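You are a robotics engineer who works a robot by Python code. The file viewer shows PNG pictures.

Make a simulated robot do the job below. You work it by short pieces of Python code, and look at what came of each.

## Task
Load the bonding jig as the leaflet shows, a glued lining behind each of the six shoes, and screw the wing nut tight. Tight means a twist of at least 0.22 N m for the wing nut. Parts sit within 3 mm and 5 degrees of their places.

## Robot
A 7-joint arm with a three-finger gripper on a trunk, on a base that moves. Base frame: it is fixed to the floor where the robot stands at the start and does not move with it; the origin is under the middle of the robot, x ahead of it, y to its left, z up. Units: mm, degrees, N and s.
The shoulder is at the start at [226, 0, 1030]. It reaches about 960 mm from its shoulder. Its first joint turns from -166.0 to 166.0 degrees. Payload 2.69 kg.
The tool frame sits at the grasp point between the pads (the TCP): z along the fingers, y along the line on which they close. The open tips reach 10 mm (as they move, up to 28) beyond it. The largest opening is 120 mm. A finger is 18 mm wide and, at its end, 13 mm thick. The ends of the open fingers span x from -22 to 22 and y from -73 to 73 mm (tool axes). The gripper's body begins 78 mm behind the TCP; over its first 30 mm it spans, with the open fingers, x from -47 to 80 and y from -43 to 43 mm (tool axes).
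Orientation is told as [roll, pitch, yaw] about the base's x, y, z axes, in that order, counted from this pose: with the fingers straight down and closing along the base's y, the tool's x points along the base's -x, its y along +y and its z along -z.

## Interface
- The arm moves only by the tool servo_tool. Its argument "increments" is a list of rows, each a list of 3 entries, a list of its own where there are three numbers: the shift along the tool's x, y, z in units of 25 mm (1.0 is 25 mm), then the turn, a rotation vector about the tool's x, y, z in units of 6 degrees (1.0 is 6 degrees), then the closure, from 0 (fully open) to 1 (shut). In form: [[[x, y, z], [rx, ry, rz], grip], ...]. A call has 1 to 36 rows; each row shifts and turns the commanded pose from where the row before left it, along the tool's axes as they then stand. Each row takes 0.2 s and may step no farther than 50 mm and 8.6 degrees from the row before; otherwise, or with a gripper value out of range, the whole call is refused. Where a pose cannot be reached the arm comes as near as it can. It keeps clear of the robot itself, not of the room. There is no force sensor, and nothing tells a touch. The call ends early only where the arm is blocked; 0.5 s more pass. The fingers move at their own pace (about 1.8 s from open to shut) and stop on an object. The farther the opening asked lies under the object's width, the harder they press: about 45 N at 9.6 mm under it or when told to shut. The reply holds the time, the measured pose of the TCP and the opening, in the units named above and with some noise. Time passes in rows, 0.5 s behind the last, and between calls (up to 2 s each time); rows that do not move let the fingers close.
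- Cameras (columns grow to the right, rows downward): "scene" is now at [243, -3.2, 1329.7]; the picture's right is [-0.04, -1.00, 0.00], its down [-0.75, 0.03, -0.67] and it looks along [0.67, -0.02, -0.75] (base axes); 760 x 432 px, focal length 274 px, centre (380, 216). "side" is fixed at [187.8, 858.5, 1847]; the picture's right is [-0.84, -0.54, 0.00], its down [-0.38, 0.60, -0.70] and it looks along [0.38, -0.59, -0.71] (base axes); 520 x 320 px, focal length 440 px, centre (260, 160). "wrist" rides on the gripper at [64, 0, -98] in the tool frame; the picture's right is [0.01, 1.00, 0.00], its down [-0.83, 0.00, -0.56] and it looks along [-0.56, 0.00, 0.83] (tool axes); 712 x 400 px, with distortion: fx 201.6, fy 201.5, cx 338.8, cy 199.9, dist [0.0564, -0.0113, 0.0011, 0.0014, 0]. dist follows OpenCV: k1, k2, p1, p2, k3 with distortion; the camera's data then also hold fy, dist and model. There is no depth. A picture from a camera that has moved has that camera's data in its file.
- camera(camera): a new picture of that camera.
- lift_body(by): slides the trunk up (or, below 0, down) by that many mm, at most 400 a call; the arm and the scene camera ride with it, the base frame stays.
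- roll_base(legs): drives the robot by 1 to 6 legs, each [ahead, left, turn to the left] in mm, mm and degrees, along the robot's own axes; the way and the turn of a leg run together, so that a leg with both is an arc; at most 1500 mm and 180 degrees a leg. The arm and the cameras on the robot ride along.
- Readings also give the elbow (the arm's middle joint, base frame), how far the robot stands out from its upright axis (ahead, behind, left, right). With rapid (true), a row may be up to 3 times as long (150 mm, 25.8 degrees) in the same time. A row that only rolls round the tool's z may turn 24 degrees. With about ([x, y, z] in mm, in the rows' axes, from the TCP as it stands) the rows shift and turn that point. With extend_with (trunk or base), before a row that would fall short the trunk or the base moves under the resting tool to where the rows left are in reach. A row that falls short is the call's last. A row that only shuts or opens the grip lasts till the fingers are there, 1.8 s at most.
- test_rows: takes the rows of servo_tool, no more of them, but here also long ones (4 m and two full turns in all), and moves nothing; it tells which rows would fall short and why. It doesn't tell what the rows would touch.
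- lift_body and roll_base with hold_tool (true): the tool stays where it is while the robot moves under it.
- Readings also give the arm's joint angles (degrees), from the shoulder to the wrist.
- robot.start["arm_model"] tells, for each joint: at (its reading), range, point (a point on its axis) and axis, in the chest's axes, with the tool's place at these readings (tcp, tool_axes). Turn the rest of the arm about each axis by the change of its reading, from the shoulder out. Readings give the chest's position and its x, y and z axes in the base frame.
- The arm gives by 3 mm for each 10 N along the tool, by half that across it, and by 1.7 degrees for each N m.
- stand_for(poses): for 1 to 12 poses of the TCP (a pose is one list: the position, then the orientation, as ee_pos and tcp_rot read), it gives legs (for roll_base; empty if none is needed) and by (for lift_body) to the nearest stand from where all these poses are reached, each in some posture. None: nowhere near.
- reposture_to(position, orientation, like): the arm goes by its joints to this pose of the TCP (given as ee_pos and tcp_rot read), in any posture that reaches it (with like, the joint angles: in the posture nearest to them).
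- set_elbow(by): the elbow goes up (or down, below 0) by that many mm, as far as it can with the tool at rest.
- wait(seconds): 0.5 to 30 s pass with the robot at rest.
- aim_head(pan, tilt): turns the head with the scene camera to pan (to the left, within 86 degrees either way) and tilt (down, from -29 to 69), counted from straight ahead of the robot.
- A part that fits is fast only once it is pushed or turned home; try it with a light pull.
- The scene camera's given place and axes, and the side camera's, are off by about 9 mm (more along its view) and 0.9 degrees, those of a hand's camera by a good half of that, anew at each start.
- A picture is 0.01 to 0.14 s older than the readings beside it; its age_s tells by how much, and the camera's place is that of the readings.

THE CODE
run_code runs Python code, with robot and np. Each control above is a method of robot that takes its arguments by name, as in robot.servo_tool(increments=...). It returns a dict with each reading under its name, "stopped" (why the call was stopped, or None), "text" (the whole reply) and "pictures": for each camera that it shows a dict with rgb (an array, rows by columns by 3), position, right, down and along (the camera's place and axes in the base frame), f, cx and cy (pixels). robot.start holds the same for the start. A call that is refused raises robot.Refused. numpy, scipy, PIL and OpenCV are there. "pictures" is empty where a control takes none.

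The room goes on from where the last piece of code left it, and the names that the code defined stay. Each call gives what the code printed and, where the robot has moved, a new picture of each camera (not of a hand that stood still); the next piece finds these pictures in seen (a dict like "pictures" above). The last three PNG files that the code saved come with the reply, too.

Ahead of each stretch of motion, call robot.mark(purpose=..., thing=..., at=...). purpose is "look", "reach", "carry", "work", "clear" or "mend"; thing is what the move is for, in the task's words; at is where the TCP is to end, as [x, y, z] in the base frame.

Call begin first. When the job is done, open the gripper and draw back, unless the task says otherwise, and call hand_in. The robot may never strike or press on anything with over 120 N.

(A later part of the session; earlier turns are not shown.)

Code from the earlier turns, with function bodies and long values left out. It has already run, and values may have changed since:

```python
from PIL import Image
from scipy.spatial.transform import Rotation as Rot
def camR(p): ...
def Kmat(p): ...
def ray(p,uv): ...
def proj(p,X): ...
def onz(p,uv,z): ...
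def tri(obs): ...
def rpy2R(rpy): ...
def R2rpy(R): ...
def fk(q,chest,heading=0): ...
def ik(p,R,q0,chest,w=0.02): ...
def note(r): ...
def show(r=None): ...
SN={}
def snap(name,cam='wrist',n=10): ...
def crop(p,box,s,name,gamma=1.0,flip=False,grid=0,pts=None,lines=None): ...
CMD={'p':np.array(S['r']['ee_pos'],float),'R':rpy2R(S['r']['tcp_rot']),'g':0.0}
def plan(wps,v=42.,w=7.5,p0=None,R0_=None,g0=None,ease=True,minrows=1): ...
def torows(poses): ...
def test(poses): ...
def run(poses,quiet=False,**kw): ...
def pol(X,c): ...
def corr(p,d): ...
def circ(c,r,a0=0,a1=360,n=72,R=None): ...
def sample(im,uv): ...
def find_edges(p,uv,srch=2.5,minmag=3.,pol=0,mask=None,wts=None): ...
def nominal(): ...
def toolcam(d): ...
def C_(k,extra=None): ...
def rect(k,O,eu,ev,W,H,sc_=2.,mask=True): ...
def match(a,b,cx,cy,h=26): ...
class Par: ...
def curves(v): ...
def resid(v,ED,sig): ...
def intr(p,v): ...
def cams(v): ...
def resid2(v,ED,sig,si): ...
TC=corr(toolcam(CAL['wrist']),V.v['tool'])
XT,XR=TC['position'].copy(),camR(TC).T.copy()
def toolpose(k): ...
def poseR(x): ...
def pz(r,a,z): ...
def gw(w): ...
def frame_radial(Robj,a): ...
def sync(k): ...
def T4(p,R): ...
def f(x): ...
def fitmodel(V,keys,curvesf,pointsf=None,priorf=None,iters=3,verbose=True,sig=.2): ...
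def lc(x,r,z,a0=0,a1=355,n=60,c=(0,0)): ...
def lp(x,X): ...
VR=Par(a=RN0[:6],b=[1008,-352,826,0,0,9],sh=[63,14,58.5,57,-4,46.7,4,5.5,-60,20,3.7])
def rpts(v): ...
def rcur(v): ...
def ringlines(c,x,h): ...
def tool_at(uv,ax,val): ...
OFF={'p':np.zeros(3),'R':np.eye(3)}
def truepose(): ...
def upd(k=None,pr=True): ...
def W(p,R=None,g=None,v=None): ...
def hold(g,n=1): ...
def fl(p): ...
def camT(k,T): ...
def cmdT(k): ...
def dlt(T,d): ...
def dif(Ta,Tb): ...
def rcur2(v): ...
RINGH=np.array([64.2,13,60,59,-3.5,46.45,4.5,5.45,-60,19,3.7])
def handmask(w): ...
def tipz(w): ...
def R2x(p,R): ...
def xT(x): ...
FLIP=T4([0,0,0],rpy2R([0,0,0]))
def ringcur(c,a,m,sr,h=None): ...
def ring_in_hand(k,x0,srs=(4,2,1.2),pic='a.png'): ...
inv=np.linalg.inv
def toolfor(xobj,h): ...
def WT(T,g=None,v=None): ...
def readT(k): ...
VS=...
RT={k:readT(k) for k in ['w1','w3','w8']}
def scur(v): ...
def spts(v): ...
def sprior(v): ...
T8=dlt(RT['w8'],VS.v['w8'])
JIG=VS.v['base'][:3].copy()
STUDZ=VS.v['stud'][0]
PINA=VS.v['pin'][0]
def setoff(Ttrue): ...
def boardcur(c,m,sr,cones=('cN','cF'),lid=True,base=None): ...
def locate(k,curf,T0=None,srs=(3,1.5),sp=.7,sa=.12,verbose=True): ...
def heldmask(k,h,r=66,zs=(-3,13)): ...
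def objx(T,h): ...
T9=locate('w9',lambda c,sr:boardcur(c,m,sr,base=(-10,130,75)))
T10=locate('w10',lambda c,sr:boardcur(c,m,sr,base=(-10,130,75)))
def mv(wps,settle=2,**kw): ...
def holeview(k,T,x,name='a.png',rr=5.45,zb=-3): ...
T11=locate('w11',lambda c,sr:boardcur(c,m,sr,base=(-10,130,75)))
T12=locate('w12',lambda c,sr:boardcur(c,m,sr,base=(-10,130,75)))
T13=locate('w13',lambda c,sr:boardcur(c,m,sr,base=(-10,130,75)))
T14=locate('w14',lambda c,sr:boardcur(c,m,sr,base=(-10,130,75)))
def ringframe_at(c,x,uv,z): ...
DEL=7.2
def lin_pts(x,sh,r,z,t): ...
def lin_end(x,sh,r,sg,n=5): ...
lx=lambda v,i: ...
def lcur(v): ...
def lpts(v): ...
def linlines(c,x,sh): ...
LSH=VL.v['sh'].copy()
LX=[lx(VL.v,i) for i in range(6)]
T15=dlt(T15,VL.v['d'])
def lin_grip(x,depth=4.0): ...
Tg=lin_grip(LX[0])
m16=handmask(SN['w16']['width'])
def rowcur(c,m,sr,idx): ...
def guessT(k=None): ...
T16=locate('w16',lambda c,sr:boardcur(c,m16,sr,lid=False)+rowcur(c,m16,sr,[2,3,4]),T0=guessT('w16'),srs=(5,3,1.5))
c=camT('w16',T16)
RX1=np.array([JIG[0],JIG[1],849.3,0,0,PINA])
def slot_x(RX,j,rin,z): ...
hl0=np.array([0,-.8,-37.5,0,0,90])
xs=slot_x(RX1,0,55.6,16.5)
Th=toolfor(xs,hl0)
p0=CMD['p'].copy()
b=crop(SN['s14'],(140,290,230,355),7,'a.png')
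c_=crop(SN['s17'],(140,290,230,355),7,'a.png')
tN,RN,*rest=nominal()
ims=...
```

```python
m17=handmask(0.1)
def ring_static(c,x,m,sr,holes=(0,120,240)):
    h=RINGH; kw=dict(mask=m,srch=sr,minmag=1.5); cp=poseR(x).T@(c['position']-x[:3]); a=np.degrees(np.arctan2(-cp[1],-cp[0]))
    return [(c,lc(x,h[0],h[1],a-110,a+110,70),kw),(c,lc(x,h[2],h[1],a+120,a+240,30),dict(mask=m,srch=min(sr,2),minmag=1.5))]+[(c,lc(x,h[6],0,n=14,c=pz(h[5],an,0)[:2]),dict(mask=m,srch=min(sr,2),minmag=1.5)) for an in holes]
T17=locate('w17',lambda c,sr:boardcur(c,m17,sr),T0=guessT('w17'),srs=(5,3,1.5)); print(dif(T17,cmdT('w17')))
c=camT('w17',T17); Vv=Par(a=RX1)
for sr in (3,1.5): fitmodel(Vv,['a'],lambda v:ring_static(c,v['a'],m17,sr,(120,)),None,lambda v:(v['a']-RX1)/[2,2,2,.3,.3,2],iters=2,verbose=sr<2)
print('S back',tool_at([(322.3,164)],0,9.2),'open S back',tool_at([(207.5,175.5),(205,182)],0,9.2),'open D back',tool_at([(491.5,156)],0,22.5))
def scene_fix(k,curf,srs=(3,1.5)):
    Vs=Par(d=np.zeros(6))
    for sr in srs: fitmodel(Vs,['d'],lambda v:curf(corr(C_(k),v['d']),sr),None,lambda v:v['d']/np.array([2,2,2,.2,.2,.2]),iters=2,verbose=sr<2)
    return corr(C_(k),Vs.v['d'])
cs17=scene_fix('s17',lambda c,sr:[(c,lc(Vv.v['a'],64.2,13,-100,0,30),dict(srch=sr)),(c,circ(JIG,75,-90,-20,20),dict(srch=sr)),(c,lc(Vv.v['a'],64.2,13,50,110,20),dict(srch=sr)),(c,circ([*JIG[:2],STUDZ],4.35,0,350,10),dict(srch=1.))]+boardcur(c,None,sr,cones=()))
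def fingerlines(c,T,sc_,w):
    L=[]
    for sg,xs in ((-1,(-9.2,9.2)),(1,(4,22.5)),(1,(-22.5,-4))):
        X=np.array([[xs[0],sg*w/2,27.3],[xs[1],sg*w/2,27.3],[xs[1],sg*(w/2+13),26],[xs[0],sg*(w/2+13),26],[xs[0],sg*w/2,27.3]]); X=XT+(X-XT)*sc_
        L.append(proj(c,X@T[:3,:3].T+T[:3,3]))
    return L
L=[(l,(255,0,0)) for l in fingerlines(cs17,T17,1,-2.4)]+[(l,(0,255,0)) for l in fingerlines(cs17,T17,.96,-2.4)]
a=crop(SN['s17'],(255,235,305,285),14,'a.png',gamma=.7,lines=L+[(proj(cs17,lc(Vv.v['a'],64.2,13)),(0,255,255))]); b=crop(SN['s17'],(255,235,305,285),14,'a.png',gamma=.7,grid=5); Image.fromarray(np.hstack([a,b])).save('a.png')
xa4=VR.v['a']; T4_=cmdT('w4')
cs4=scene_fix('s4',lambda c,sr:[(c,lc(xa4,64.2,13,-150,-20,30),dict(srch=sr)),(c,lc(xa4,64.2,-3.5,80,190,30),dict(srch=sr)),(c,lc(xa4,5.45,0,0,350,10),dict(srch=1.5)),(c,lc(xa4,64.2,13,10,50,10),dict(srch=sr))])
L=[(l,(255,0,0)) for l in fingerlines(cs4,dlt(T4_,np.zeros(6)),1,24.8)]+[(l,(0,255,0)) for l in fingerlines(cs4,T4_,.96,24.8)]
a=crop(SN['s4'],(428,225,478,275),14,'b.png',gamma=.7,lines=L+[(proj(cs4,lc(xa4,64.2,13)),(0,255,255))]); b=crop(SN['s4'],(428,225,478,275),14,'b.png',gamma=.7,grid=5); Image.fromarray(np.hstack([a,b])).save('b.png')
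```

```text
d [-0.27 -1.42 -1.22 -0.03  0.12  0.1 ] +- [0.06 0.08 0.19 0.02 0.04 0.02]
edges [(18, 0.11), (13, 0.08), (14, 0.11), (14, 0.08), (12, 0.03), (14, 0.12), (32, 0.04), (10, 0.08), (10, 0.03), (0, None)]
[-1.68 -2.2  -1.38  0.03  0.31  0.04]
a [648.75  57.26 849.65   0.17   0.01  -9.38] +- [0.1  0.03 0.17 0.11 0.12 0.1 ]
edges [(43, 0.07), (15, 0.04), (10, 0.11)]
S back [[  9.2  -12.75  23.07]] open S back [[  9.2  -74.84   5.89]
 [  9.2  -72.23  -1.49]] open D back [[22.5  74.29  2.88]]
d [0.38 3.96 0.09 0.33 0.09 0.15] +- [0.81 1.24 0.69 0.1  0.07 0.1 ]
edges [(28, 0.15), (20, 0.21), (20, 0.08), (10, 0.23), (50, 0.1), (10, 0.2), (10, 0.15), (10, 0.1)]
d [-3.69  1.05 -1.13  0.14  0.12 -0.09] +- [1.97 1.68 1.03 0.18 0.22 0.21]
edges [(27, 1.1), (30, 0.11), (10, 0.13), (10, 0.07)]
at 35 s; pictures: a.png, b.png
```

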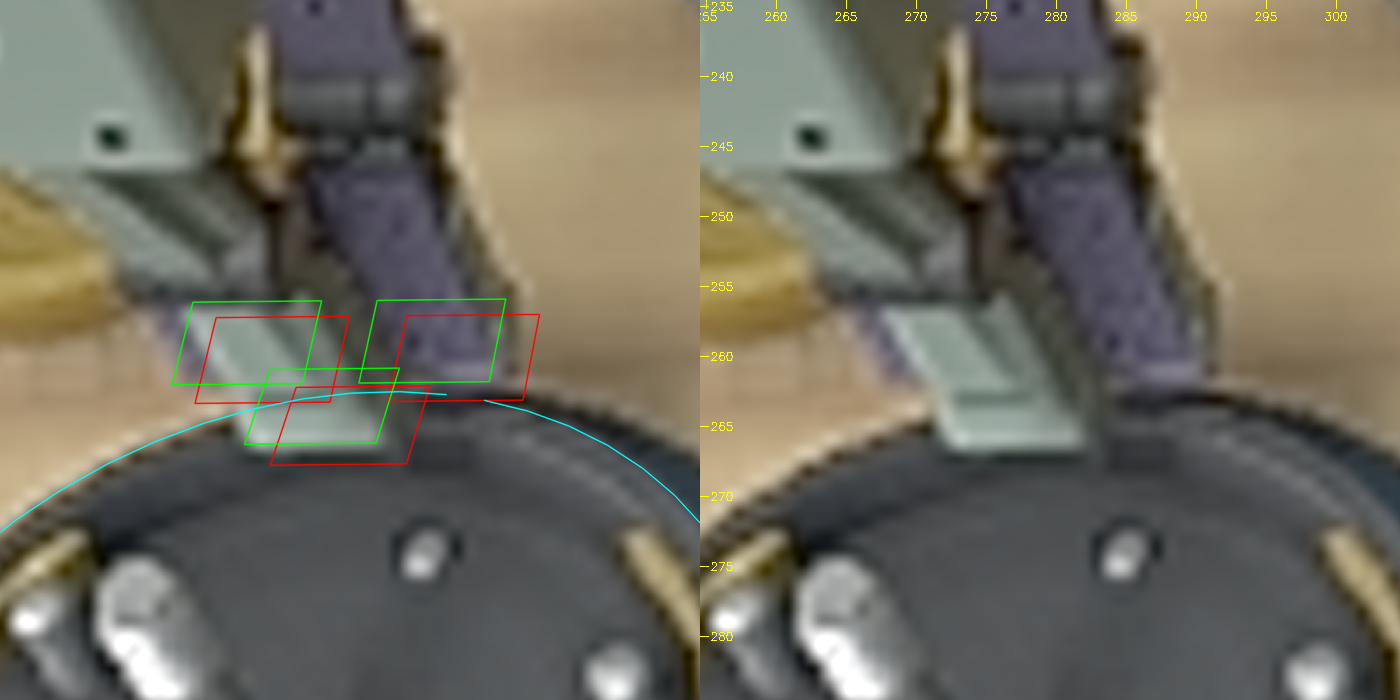

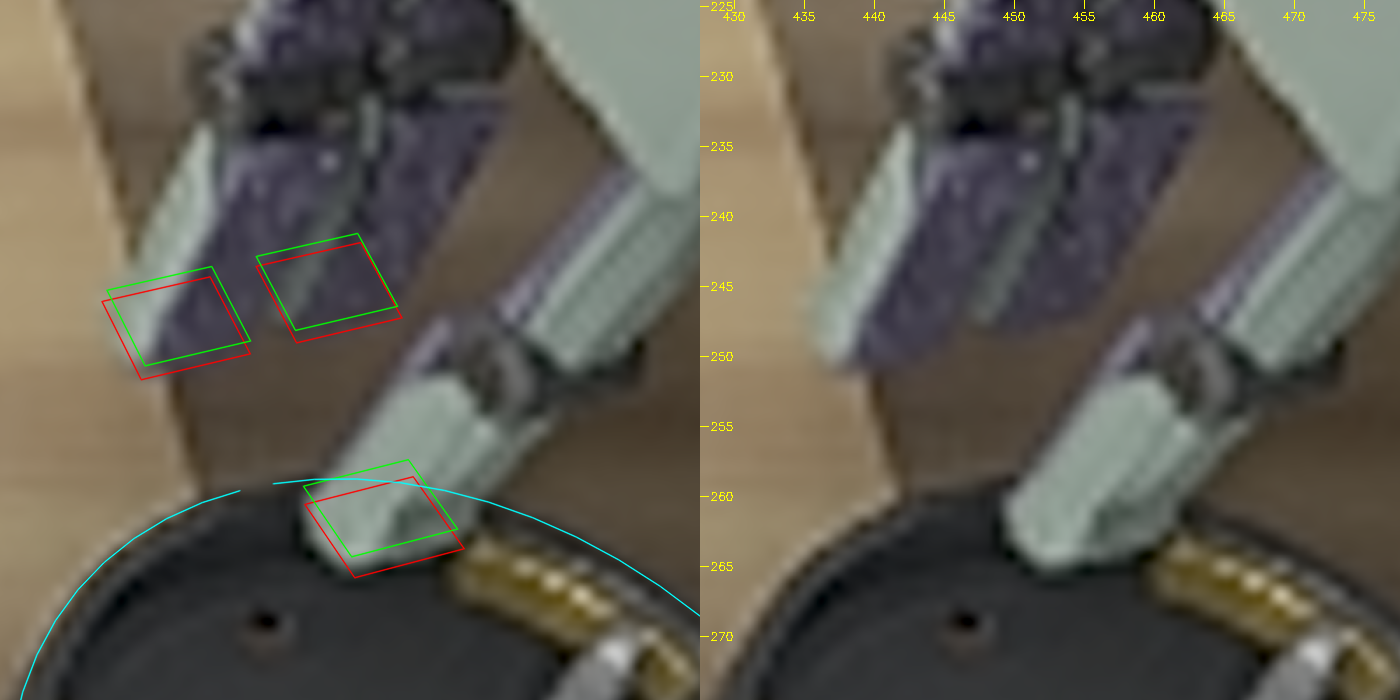

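```python
XT_old=XT.copy(); XT=np.array([59.6,-2.9,-92.1]); TC['position']=XT.copy()
def tipz(w): return 28.1-(69-np.sqrt(69**2-(w/2-12.5)**2))
def toolpose(k):
    p=SN[k] if isinstance(k,str) else k; C=camR(p).T; U,_,Vt=np.linalg.svd(C); R=U@Vt@RN.T; return p['position']-R@tN,R
def newT(T): return T4(T[:3,3]+T[:3,:3]@(XT_old-XT),T[:3,:3])
OLD={'w1':dlt(RT['w1'],VS.v['w1']),'w3':dlt(RT['w3'],VS.v['w3']),'w8':T8,'w9':T9,'w10':T10,'w11':T11,'w12':T12,'w13':T13,'w14':T14,'w15':T15,'w16':T16,'w17':T17}
ds=[]
for k,T_ in OLD.items(): d=dif(newT(T_),readT(k)); ds.append(d); print(k,d)
print(np.mean(ds,0))
```

```text
w1 [-2.11  0.76  4.18  0.04  0.06  0.07]
w3 [-0.4   1.48  3.04 -0.06 -0.07  0.08]
w8 [ 0.88  2.05  3.91 -0.2   0.13 -0.13]
w9 [-0.4   1.34  3.89 -0.06  0.19 -0.04]
w10 [-0.43  1.37  2.94 -0.08  0.18 -0.05]
w11 [ 0.47  0.97  3.31 -0.12  0.09 -0.04]
w12 [ 1.43  0.94  3.34 -0.16  0.09 -0.08]
w13 [ 1.06  1.34  3.05 -0.04  0.26 -0.12]
w14 [ 0.86  1.18  3.1  -0.26  0.24 -0.2 ]
w15 [ 0.69  2.3   3.37  0.04  0.07 -0.02]
w16 [ 0.28  0.77  2.19  0.29  0.17 -0.13]
w17 [ 0.4   1.05  2.75 -0.05  0.12 -0.03]
[ 0.23  1.3   3.26 -0.05  0.13 -0.06]
at 35 s; pictures: none, as the robot has not moved
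```

```python
WOFF=np.array([-.5,-.2,3.3]); TOFF=np.array([1.5,.8,0]); ROFF=Rot.from_rotvec(np.radians([-.05,.13,-.06])).as_matrix()
def readT(k):
    p=SN[k]; Te=T4(p['tcp'],p['R']); Tc=T4(*toolpose(k)); T=dlt(Te,dif(Tc,Te)*.25)
    return T4(T[:3,3]+WOFF+T[:3,:3]@TOFF,ROFF@T[:3,:3])
def guessT(k):
    p,R=SN[k]['cmd']; Tg_=T4(p+OFF['p'],OFF['R']@R); return dlt(Tg_,dif(readT(k),Tg_)*np.array([.55]*3+[.7]*3))
def nomoff(R):
    if np.ndim(R)==1: R=rpy2R(R)
    OFF['p']=np.array([-1.9,-1.0,2.9])+R@TOFF; OFF['R']=Rot.from_rotvec(np.radians([.03,.25,-.1])).as_matrix()
RX1=np.r_[Vv.v['a'][:3],0,0,Vv.v['a'][5]]; print(RX1)
def lin_grip(x,depth=4.5): return T4(lp(x,[.8,0,LSH[1]-depth+27.1]),rpy2R([0,0,x[5]-90]))
Tg=lin_grip(LX[0]); nomoff(Tg[:3,:3])
robot.mark(purpose='mend',thing='lining 1, gripped again after a miss',at=fl(Tg[:3,3]))
mv([W([700,125,912],[0,0,-91],gw(8)),W(Tg[:3,3]+[14,-10,30],Tg[:3,:3],gw(15)),W(Tg[:3,3]+[0,0,16],Tg[:3,:3],gw(15),22),WT(Tg,gw(15),9)],v=36)
def loc_row(k,idx,T0=None):
    m=handmask(SN[k]['width']); return locate(k,lambda c,sr:boardcur(c,m,sr,lid=False)+rowcur(c,m,sr,idx),T0=guessT(k) if T0 is None else T0,srs=(5,3,1.5))
snap('w18',n=10); T18=loc_row('w18',[2,3,4]); print('err',dif(T18,Tg),'T-cmd',dif(T18,cmdT('w18')))
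c=camT('w18',T18); crop(SN['w18'],(290,100,450,240),6,'a.png',gamma=.8,lines=linlines(c,LX[0],LSH)+linlines(c,LX[1],LSH));
```

```text
[648.75  57.26 849.65   0.     0.    -9.38]
t 37.2 pos [592.7, 214.4, 866.0] rot [0.2, -0.1, -87.0] w 14.3 err [-1.49 -0.46 -0.42] [-0.06  0.05  0.1 ] q [4.3, 106.9, -87.1, 124.0, -74.6, 83.1, 26.2] elb [739.0, -117.0, 1136.8] chest [292.9, -125.0, 1028.9]
d [ 1.    0.31 -0.48  0.37 -0.12 -0.04] +- [0.1  0.09 0.13 0.02 0.02 0.02]
edges [(17, 0.14), (13, 0.09), (14, 0.08), (22, 0.2), (15, 0.08), (14, 0.15), (22, 0.08), (22, 0.04), (5, 0.28), (22, 0.11), (22, 0.05), (5, 0.4), (17, 0.11), (9, 0.06), (5, 0.59)]
err [ 0.91  0.58 -0.31  0.27 -0.19  0.07] T-cmd [-0.27  1.11  2.59  0.3   0.06 -0.03]
at 37 s; pictures: scene, wrist, side, a.png
```

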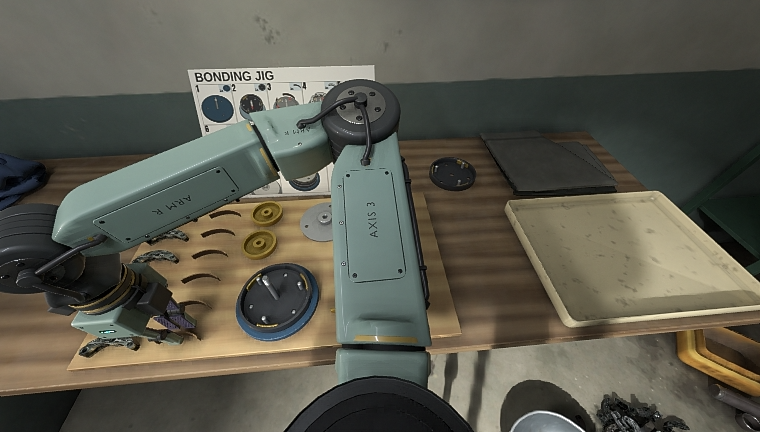

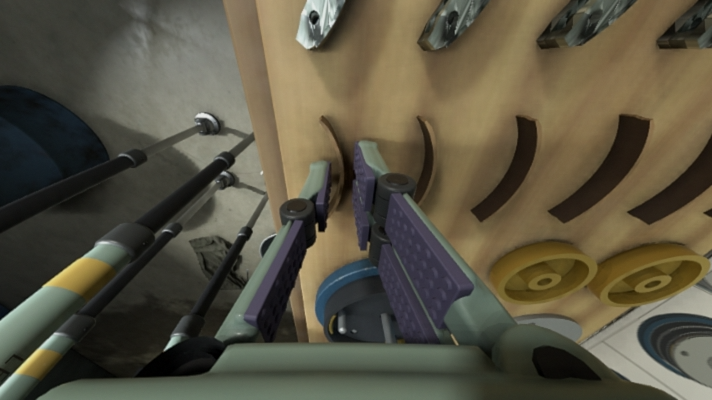

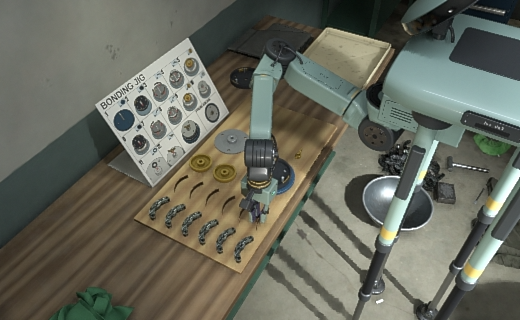

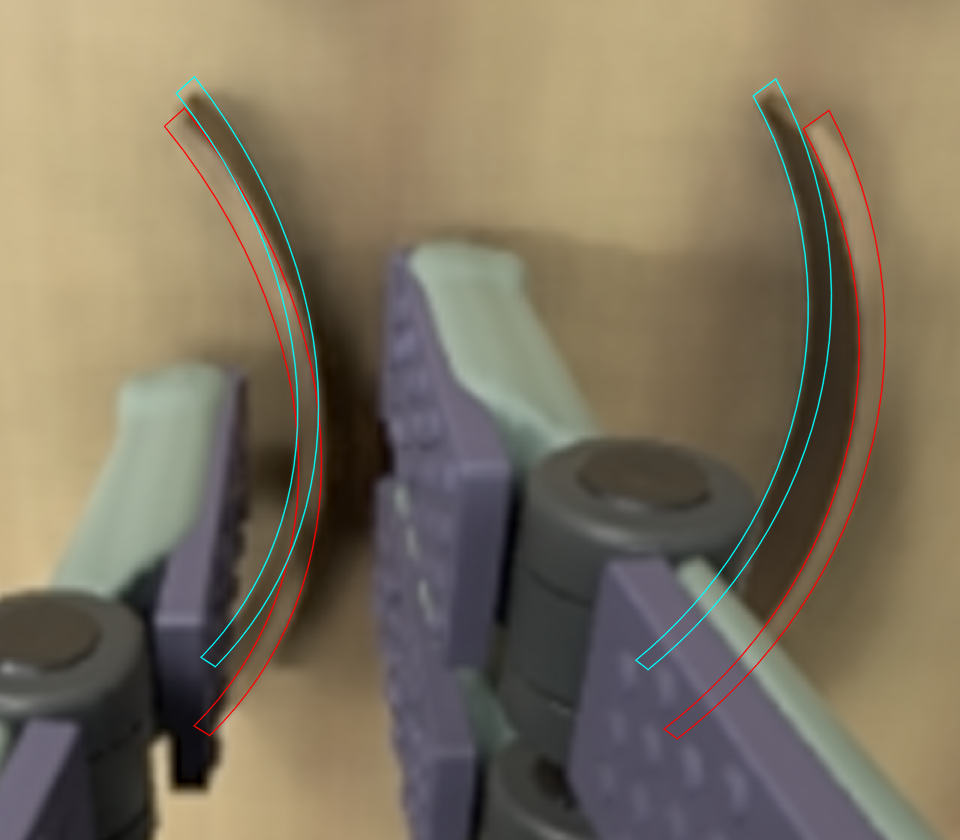

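```python
setoff(T18)
def close_at(dp=(0,0,0),g=1.0,wmid=9):
    p=CMD['p']+np.array(dp,float); R=CMD['R'].copy()
    return run([(p,R,gw(wmid)),(p,R,g),(p,R,g)])
r=close_at([-.7,-.4,0])
snap('w19',n=10); T19=loc_row('w19',[2,3,4]); print('err',dif(T19,Tg))
c=camT('w19',T19); a=crop(SN['w19'],(295,100,385,240),7,'a.png',gamma=.8,lines=linlines(c,LX[0],LSH)); b=crop(SN['w19'],(295,100,385,240),7,'a.png',gamma=.8,grid=10); Image.fromarray(np.hstack([a,b])).save('a.png')
```

```text
t 38.6 pos [591.1, 213.6, 866.4] rot [0.2, -0.1, -87.0] w 2.9 err [-2.39 -0.86 -0.02] [-0.06  0.05  0.1 ] q [4.4, 106.9, -87.1, 124.2, -74.6, 83.0, 26.4] elb [734.7, -116.6, 1135.4] chest [292.8, -124.9, 1028.9]
d [ 0.55 -0.27 -0.6   0.26 -0.06 -0.03] +- [0.1  0.08 0.14 0.02 0.02 0.02]
edges [(17, 0.11), (14, 0.09), (14, 0.06), (22, 0.24), (15, 0.08), (14, 0.09), (22, 0.06), (22, 0.05), (5, 0.24), (22, 0.11), (22, 0.08), (5, 0.3), (16, 0.15), (9, 0.04), (5, 0.61)]
err [-0.2  -0.37 -0.36  0.28 -0.18  0.08]
at 39 s; pictures: scene, wrist, side, a.png
```

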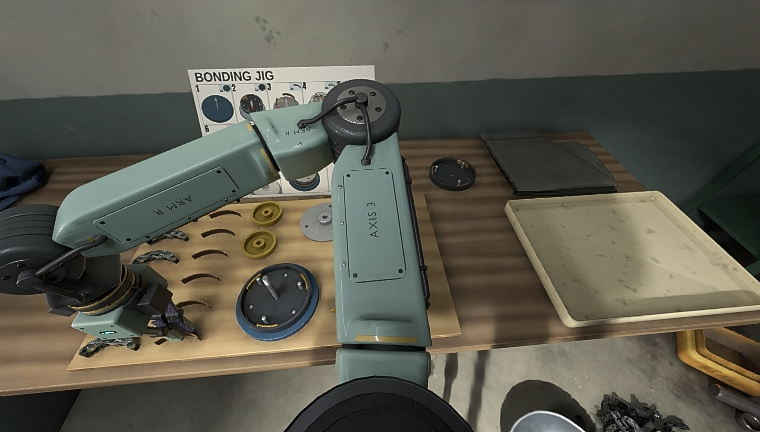

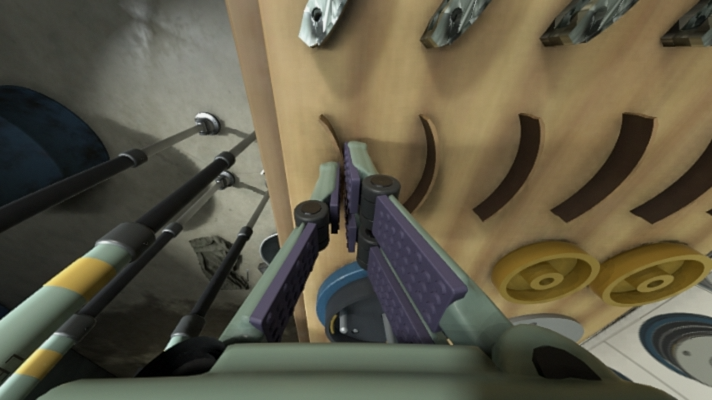

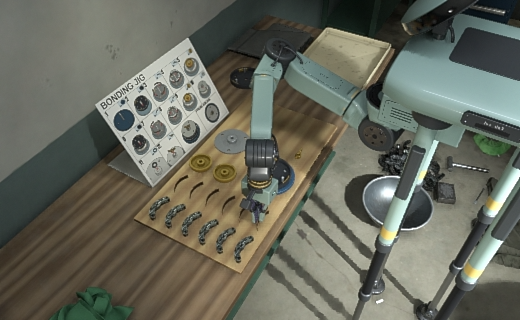

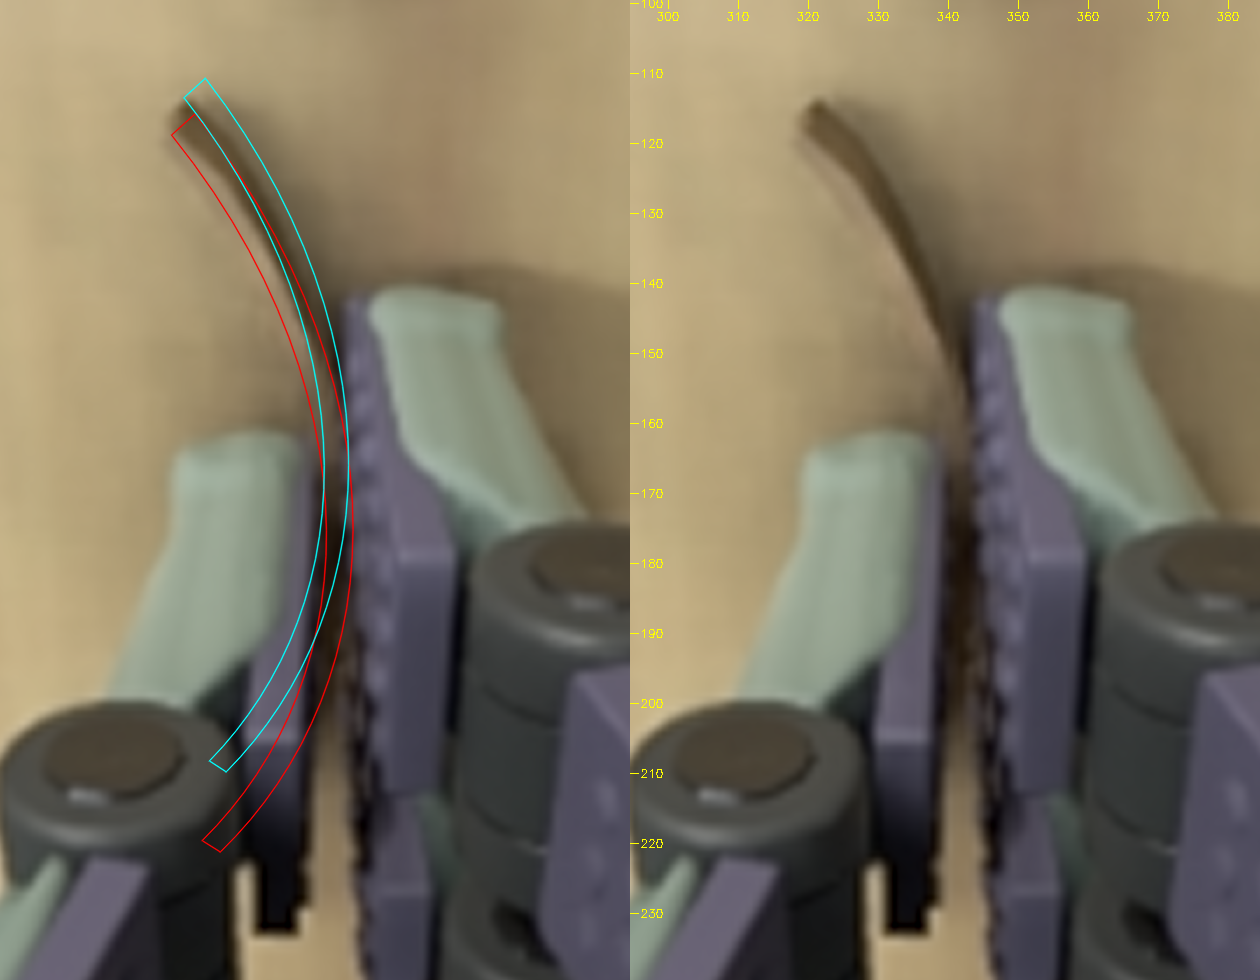

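```python
def inhand(T,x): X=FLIP@inv(T)@xT(x); return R2x(X[:3,3],X[:3,:3])
hl=inhand(T19,LX[0]); print(hl); hl[1]=-.8; hl[3:]=[0,0,90]
xs=slot_x(RX1,0,55.4,16.5); Th=toolfor(xs,hl); print(Th[:3,3],R2rpy(Th[:3,:3]))
robot.mark(purpose='carry',thing='lining 1',at=fl(Th[:3,3]-[0,0,13]))
p0=CMD['p'].copy(); nomoff(Th[:3,:3]); OFF['p']=np.array([-1.6,0,2.5])
mv([(p0+[0,0,22],None,1.0,16),W([625,195,915],[0,0,-88]),W([700,125,915],[0,0,-91]),W(Th[:3,3]+[0,8,10],Th[:3,:3]),WT(Th,None,14)],v=34)
snap('w20',n=16);snap('s20','scene')
def loc_jig(k,RX,extra=None,holes=(0,120,240),cones=('cN','cF'),lid=True,m=None):
    mm=handmask(SN[k]['width']); 
    if m is not None: mm=mm|m
    return locate(k,lambda c,sr:boardcur(c,mm,sr,cones=cones,lid=lid)+ring_static(c,RX,mm,sr,holes)+(extra(c,mm,sr) if extra else []),T0=guessT(k),srs=(4,2.5,1.4))
T20=loc_jig('w20',RX1,holes=(120,)); print('err',dif(T20,Th),'T-cmd',dif(T20,cmdT('w20')))
c=camT('w20',T20); a=crop(SN['w20'],(285,90,375,240),7,'a.png',gamma=.7,lines=linlines(c,objx(T20,hl),LSH)+ringlines(c,RX1,RINGH)); b=crop(SN['w20'],(285,90,375,240),7,'a.png',gamma=.7,grid=10); Image.fromarray(np.hstack([a,b])).save('a.png')
crop(SN['s20'],(245,240,315,290),14,'b.png',gamma=.7);
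```

```text
[ -0.19  -0.7  -36.35  -0.19  -0.27  89.92]
[704.91  54.93 902.51] [  0.     0.   -92.18]
t 41.3 pos [704.6, 53.6, 898.9] rot [0.0, 0.1, -92.0] w 2.9 err [-1.91 -1.33 -1.11] [0.13 0.25 0.08] q [37.4, 104.2, -78.5, 128.8, -71.9, 89.7, 4.8] elb [689.5, -305.5, 1125.1] chest [292.9, -124.9, 1028.9]
d [-0.17  0.53  0.09 -0.    0.01  0.06] +- [0.04 0.03 0.02 0.02 0.01 0.01]
edges [(17, 0.1), (12, 0.07), (14, 0.13), (12, 0.08), (10, 0.06), (13, 0.1), (31, 0.04), (10, 0.07), (10, 0.09), (0, None), (41, 0.06), (14, 0.06), (10, 0.13)]
err [-0.25  0.59 -0.06  0.04  0.1   0.16] T-cmd [-1.85  0.59  2.44  0.07  0.35  0.06]
at 41 s; pictures: scene, wrist, side, a.png, b.png
```

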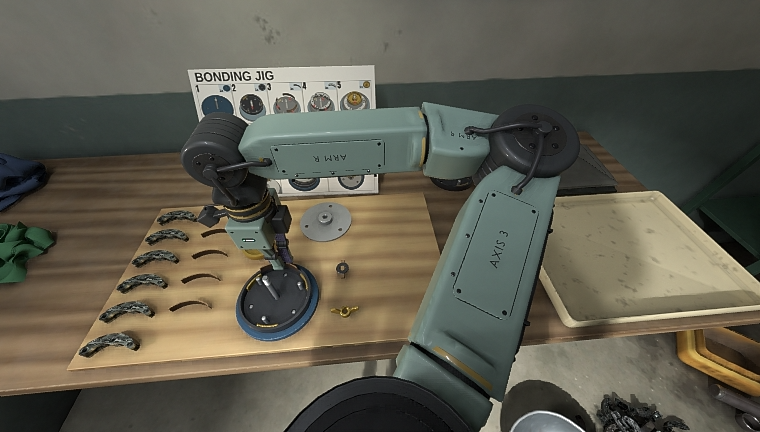

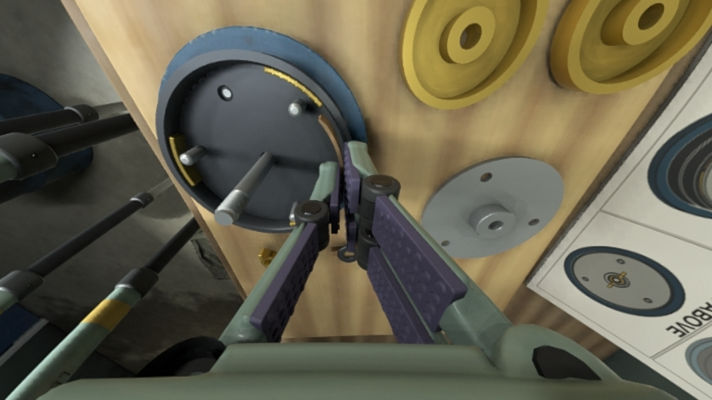

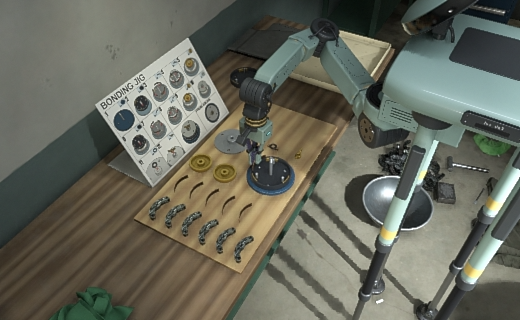

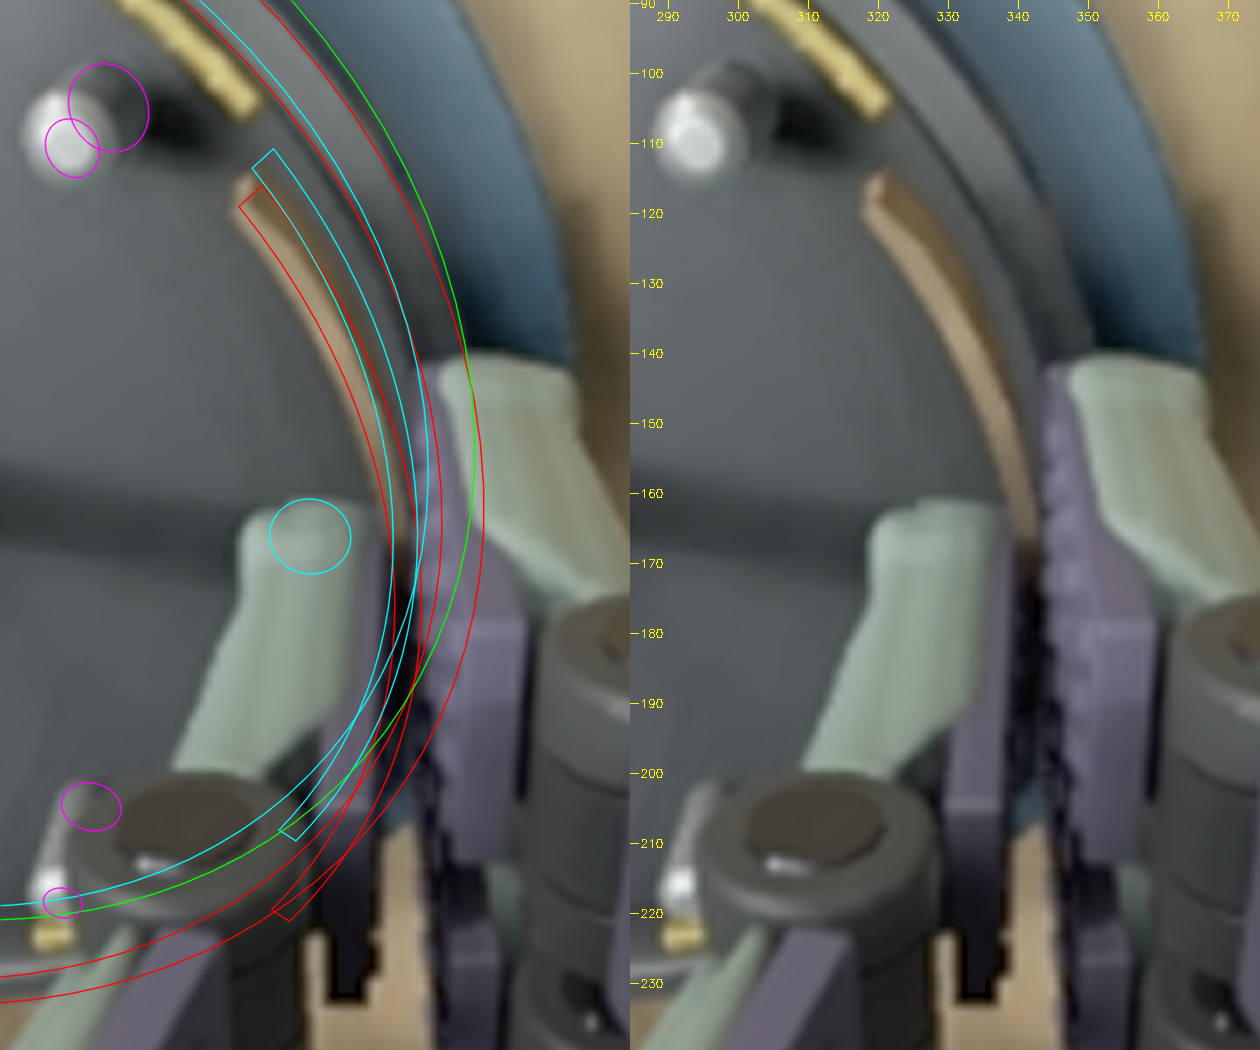

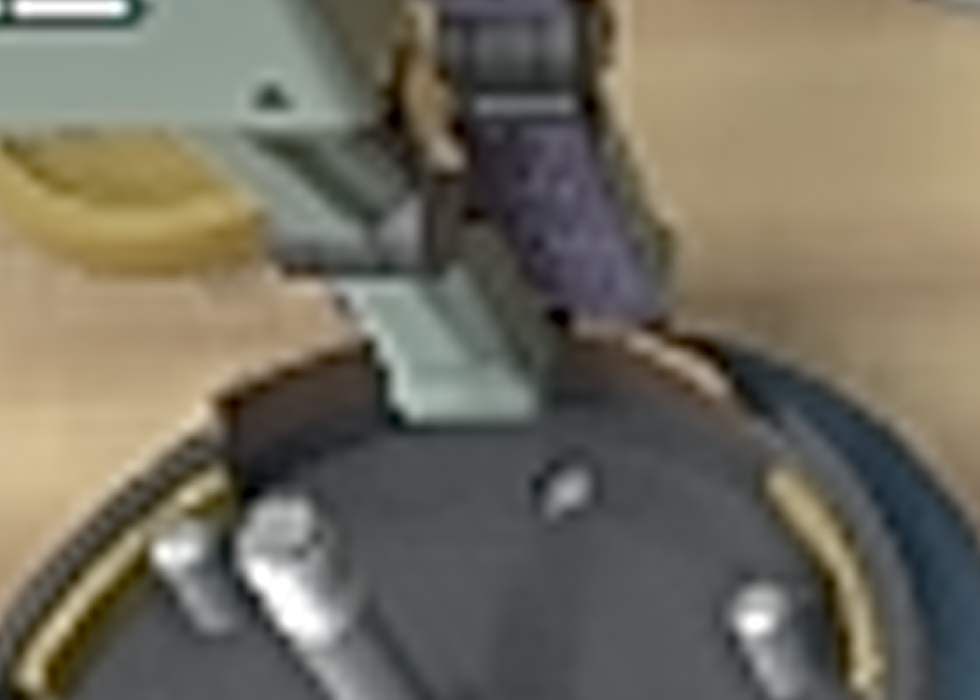

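```python
T17=newT(T17); SN['w17']['T']=T17
c=camT('w17',T17); L=ringlines(c,RX1,RINGH)
ims=[]
for an in (60,180,300):
    u=proj(c,lp(RX1,pz(46.45,an,10)))[0].astype(int); bx=(u[0]-18,u[1]-18,u[0]+18,u[1]+18)
    ims.append(np.vstack([crop(SN['w17'],bx,12,'a.png',gamma=.6,lines=L),crop(SN['w17'],bx,12,'a.png',gamma=.6,grid=5)]))
Image.fromarray(np.hstack(ims)).save('a.png')
def lin_hand(k,h0,pic='b.png'):
    c=camT(k,FLIP); m=handmask(SN[k]['width']); Vh=Par(a=h0,t=[2.1]); t=np.linspace(.38,.93,16)
    def cur(v): return [(c,lin_pts(v['a'],LSH,0,LSH[1],t),dict(mask=m,srch=sr,pol=-1)),(c,lin_pts(v['a'],LSH,v['t'][0],LSH[1],t[3:]),dict(mask=m,srch=sr,pol=1)),(c,lin_pts(v['a'],LSH,v['t'][0],0,t[4:]),dict(mask=m,srch=sr,wts=[.5,0,-.5],minmag=1))]
    for sr in (2.2,1.3): fitmodel(Vh,['a','t'],cur,None,lambda v:np.r_[(v['a']-h0)/[.5,.2,.3,1.5,1,1.5],(v['t']-2.1)/.3],iters=2,verbose=sr<2)
    sh=LSH.copy(); sh[3]=Vh.v['t'][0]
    if pic: crop(SN[k],(305,105,355,180),12,pic,gamma=.7,lines=linlines(c,Vh.v['a'],sh))
    return Vh.v['a']
hl20=lin_hand('w20',hl)
```

```text
a [ -0.1   -1.31 -36.35  -0.78  -0.53  91.07] +- [0.5  0.24 0.3  0.7  1.02 0.76]
t [2.21] +- [0.05]
edges [(16, 0.04), (13, 0.06), (11, 0.15)]
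at 41 s; pictures: a.png, b.png
```

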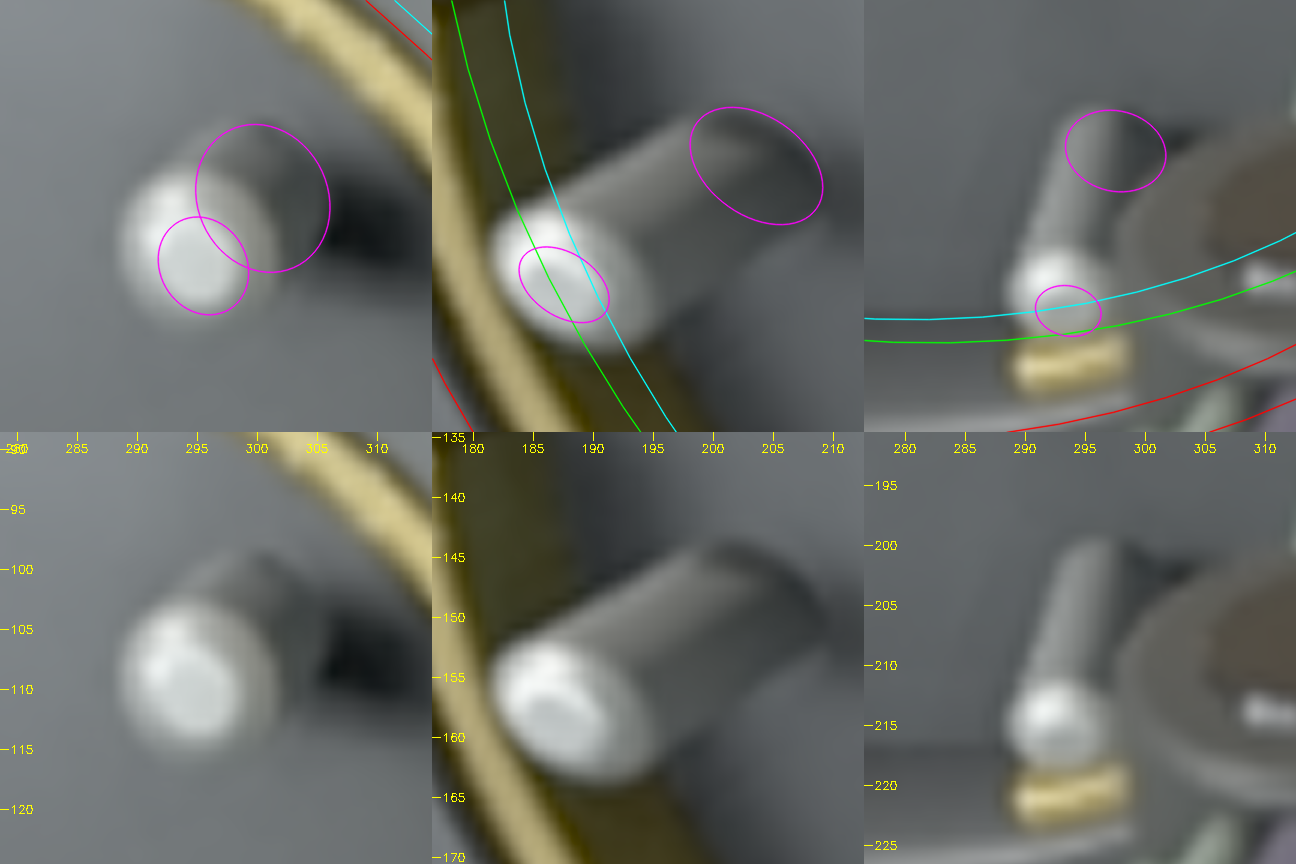

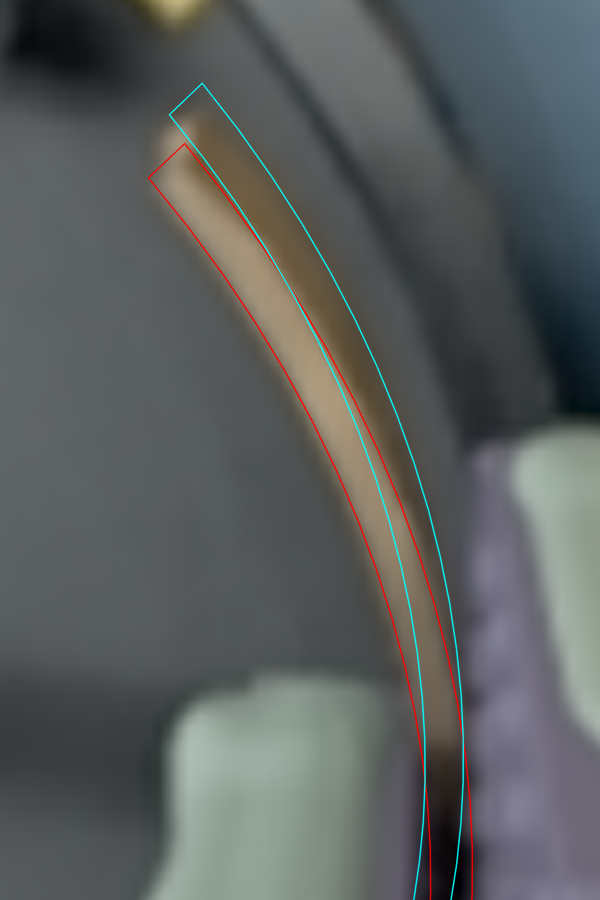

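```python
LSH[3]=2.2; setoff(T20)
def lin_down(RX,j,h,rin=56.1,clear=.8):
    zb=13+clear+27.1+h[2]; hh=h.copy()
    Tm=toolfor(slot_x(RX,j,rin-.5,12.5),hh); Tp=toolfor(slot_x(RX,j,rin,zb),hh); return Tm,Tp,zb
Tm,Tp,zb=lin_down(RX1,0,hl20); print(zb,Tp[:3,3],R2rpy(Tp[:3,:3]))
mv([WT(Tm),WT(Tp)],v=5)
snap('w21',n=12); T21=loc_jig('w21',RX1,holes=(120,)); print('err',dif(T21,Tp)); h21=lin_hand('w21',hl20,None); x=objx(T21,h21); print(pol(x,RX1),x[2]-RX1[2],x[3:])
c=camT('w21',T21); a=crop(SN['w21'],(285,90,375,240),7,'a.png',gamma=.7,lines=linlines(c,x,LSH)+ringlines(c,RX1,RINGH)); b=crop(SN['w21'],(285,90,375,240),7,'a.png',gamma=.7,grid=10); Image.fromarray(np.hstack([a,b])).save('a.png')
```

```text
4.551979904170963 [705.6   54.64 890.56] [  0.78   0.53 -93.25]
t 42.8 pos [704.8, 52.2, 888.9] rot [0.9, 0.6, -93.3] w 2.9 err [-2.66 -1.85  0.78] [0.13 0.23 0.01] q [38.0, 103.8, -79.8, 130.1, -74.0, 88.2, 6.6] elb [691.7, -312.6, 1121.6] chest [292.7, -124.9, 1029.0]
d [-0.28  0.2   0.58 -0.03 -0.1  -0.04] +- [0.04 0.02 0.02 0.02 0.01 0.01]
edges [(15, 0.05), (11, 0.08), (14, 0.17), (10, 0.06), (6, 0.06), (7, 0.23), (32, 0.04), (10, 0.05), (10, 0.08), (0, None), (42, 0.11), (16, 0.07), (10, 0.12)]
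err [-0.44 -0.45  1.57 -0.02 -0.13 -0.13]
a [ -0.17  -1.25 -36.36  -0.26  -0.09  90.74] +- [0.48 0.17 0.3  0.57 0.82 0.64]
t [2.27] +- [0.05]
edges [(16, 0.03), (13, 0.07), (1, 0.08)]
[[55.82 -2.59]] 6.117322627937938 [ 0.39 -0.67 -2.64]
at 43 s; pictures: scene, wrist, side, a.png
```

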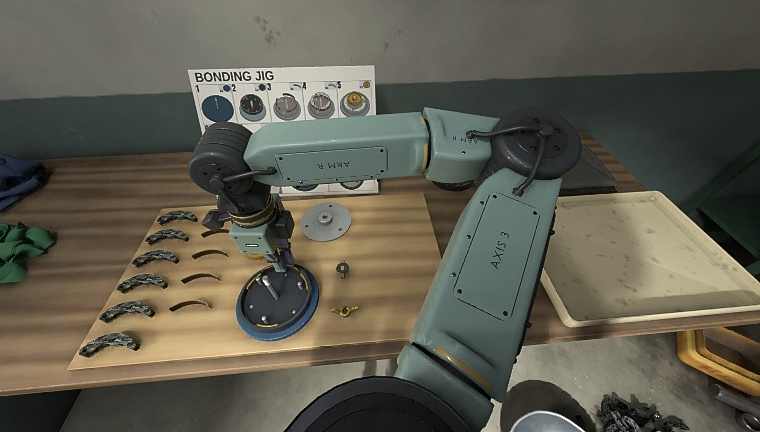

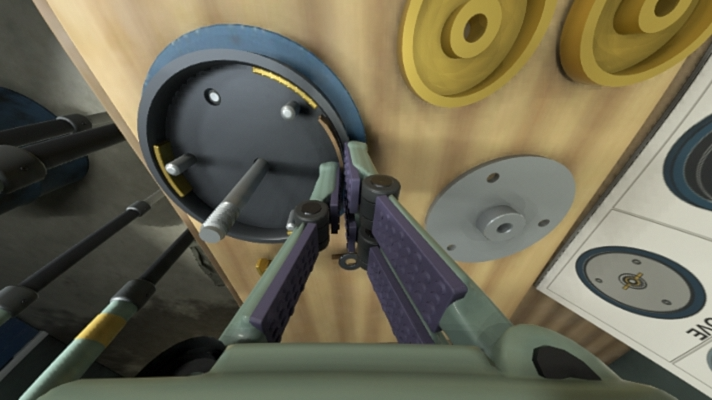

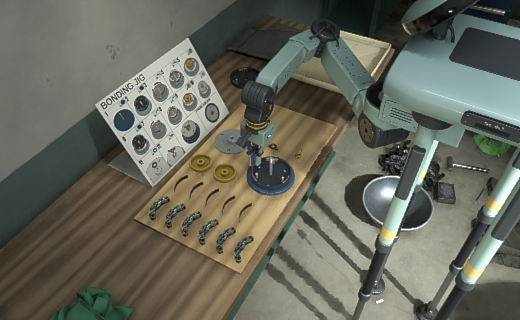

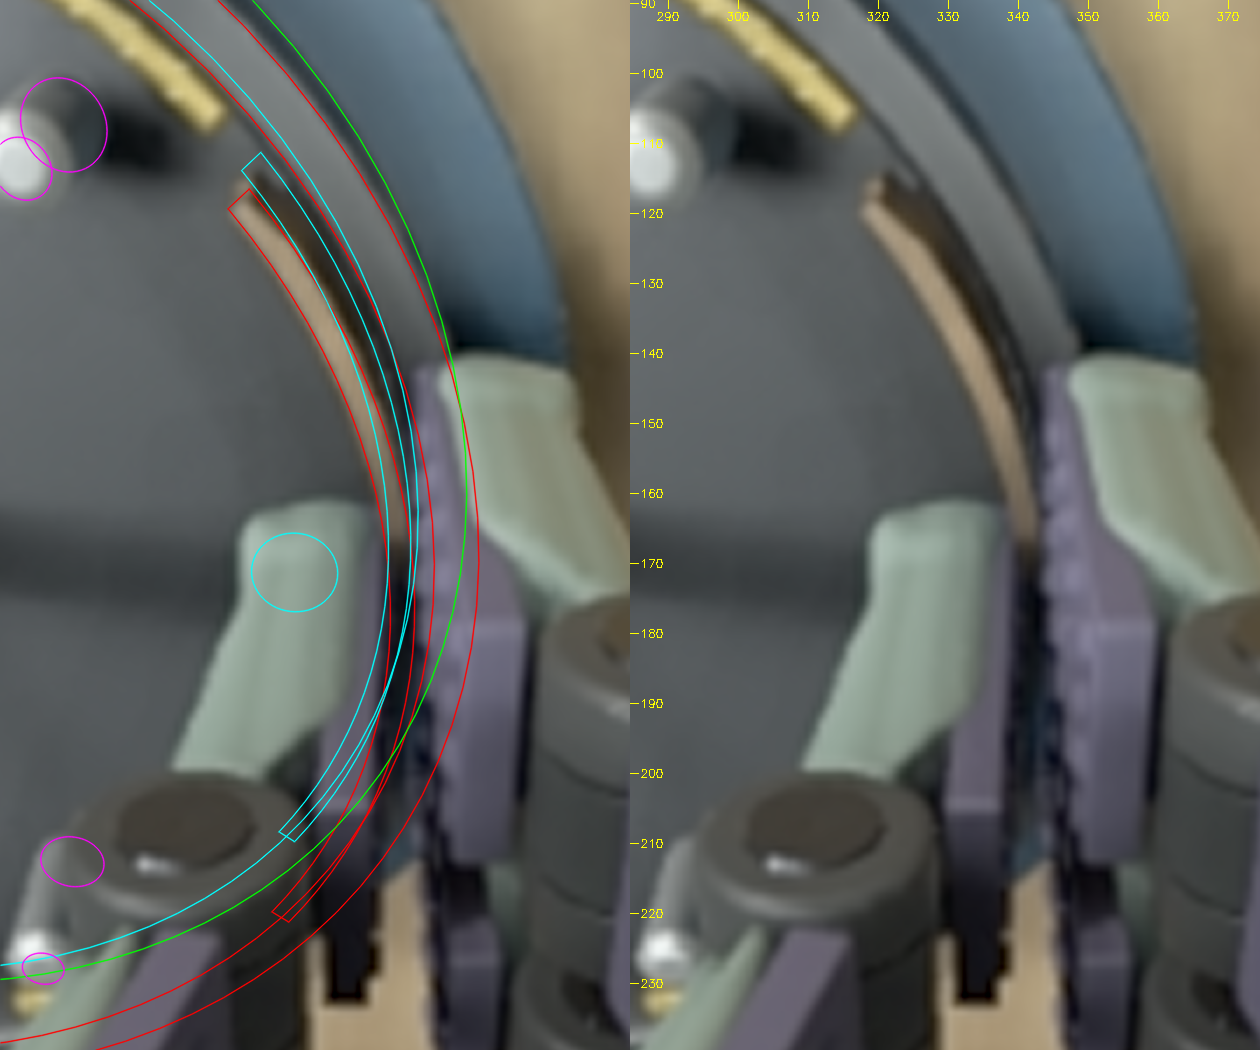

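```python
setoff(T21)
mv([(CMD['p']+pz(.8,-2.2,-1.5)+[0,.4,0],)],minrows=2,settle=1,quiet=True)
robot.mark(purpose='clear',thing='lining 1',at=fl(CMD['p']+[0,0,25]))
p,R=CMD['p'].copy(),CMD['R'].copy()
run([(p,R,gw(8)),(p+[0,0,.8],R,gw(13)),(p+[0,0,.8],R,gw(13))])
snap('w22',n=12); T22=loc_jig('w22',RX1,holes=(120,)); print('err',dif(T22,Tp))
def lin_seat(k,RX,j,x0=None,pic='a.png',tr=(.38,.93)):
    c=camT(k,SN[k]['T']); m=handmask(SN[k]['width']); x0=slot_x(RX,j,56.3,0) if x0 is None else x0
    Vh=Par(a=x0[[0,1,5]]); t=np.linspace(*tr,20); X=lambda v:np.r_[v['a'][:2],x0[2],0,0,v['a'][2]]
    def cur(v): return [(c,lin_pts(X(v),LSH,0,LSH[1],t),dict(mask=m,srch=sr,pol=-1)),(c,lin_pts(X(v),LSH,LSH[3],LSH[1],t),dict(mask=m,srch=sr,pol=1))]
    for sr in (4,2,1.3): fitmodel(Vh,['a'],cur,None,lambda v:(v['a']-x0[[0,1,5]])/[1.5,1.5,2],iters=2,verbose=sr<2)
    x=X(Vh.v); pts=lin_pts(x,LSH,LSH[3],0,[-1,0,1]); pp=pol(pts,RX); pp[:,1]=(pp[:,1]-RX[5]-DEL-120*j+180)%360-180; print('outer face radius, angle (ends, middle)',pp.tolist())
    return x
x=lin_seat('w22',RX1,0,tr=(0,.93))
c=camT('w22',T22); a=crop(SN['w22'],(285,90,375,240),7,'a.png',gamma=.7,lines=linlines(c,x,LSH)+ringlines(c,RX1,RINGH)); b=crop(SN['w22'],(285,90,375,240),7,'a.png',gamma=.7,grid=10); Image.fromarray(np.hstack([a,b])).save('a.png')
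```

```text
t 44.5 pos [707.1, 54.3, 889.0] rot [1.2, 0.1, -93.5] w 12.7 err [-1.16 -0.12  1.58] [-0.39 -0.04 -0.2 ] q [37.6, 104.0, -80.1, 129.8, -74.2, 88.4, 6.8] elb [687.2, -307.9, 1121.9] chest [291.7, -124.3, 1030.3]
d [-0.15 -0.29 -0.29 -0.07 -0.08 -0.09] +- [0.03 0.02 0.02 0.02 0.01 0.01]
edges [(15, 0.1), (11, 0.05), (14, 0.16), (10, 0.11), (7, 0.04), (6, 0.31), (31, 0.06), (10, 0.04), (10, 0.05), (0, None), (44, 0.13), (20, 0.11), (10, 0.14)]
err [ 1.05 -0.02  1.13 -0.43 -0.31 -0.36]
a [703.79  55.57  -3.23] +- [0.09 1.3  1.36]
edges [(20, 0.09), (19, 0.15)]
outer face radius, angle (ends, middle) [[56.28368874694189, -39.07357725296271], [57.25792805938202, 0.3645461006003359], [58.07328380922137, 39.16940646553246]]
at 45 s; pictures: scene, wrist, side, a.png
```

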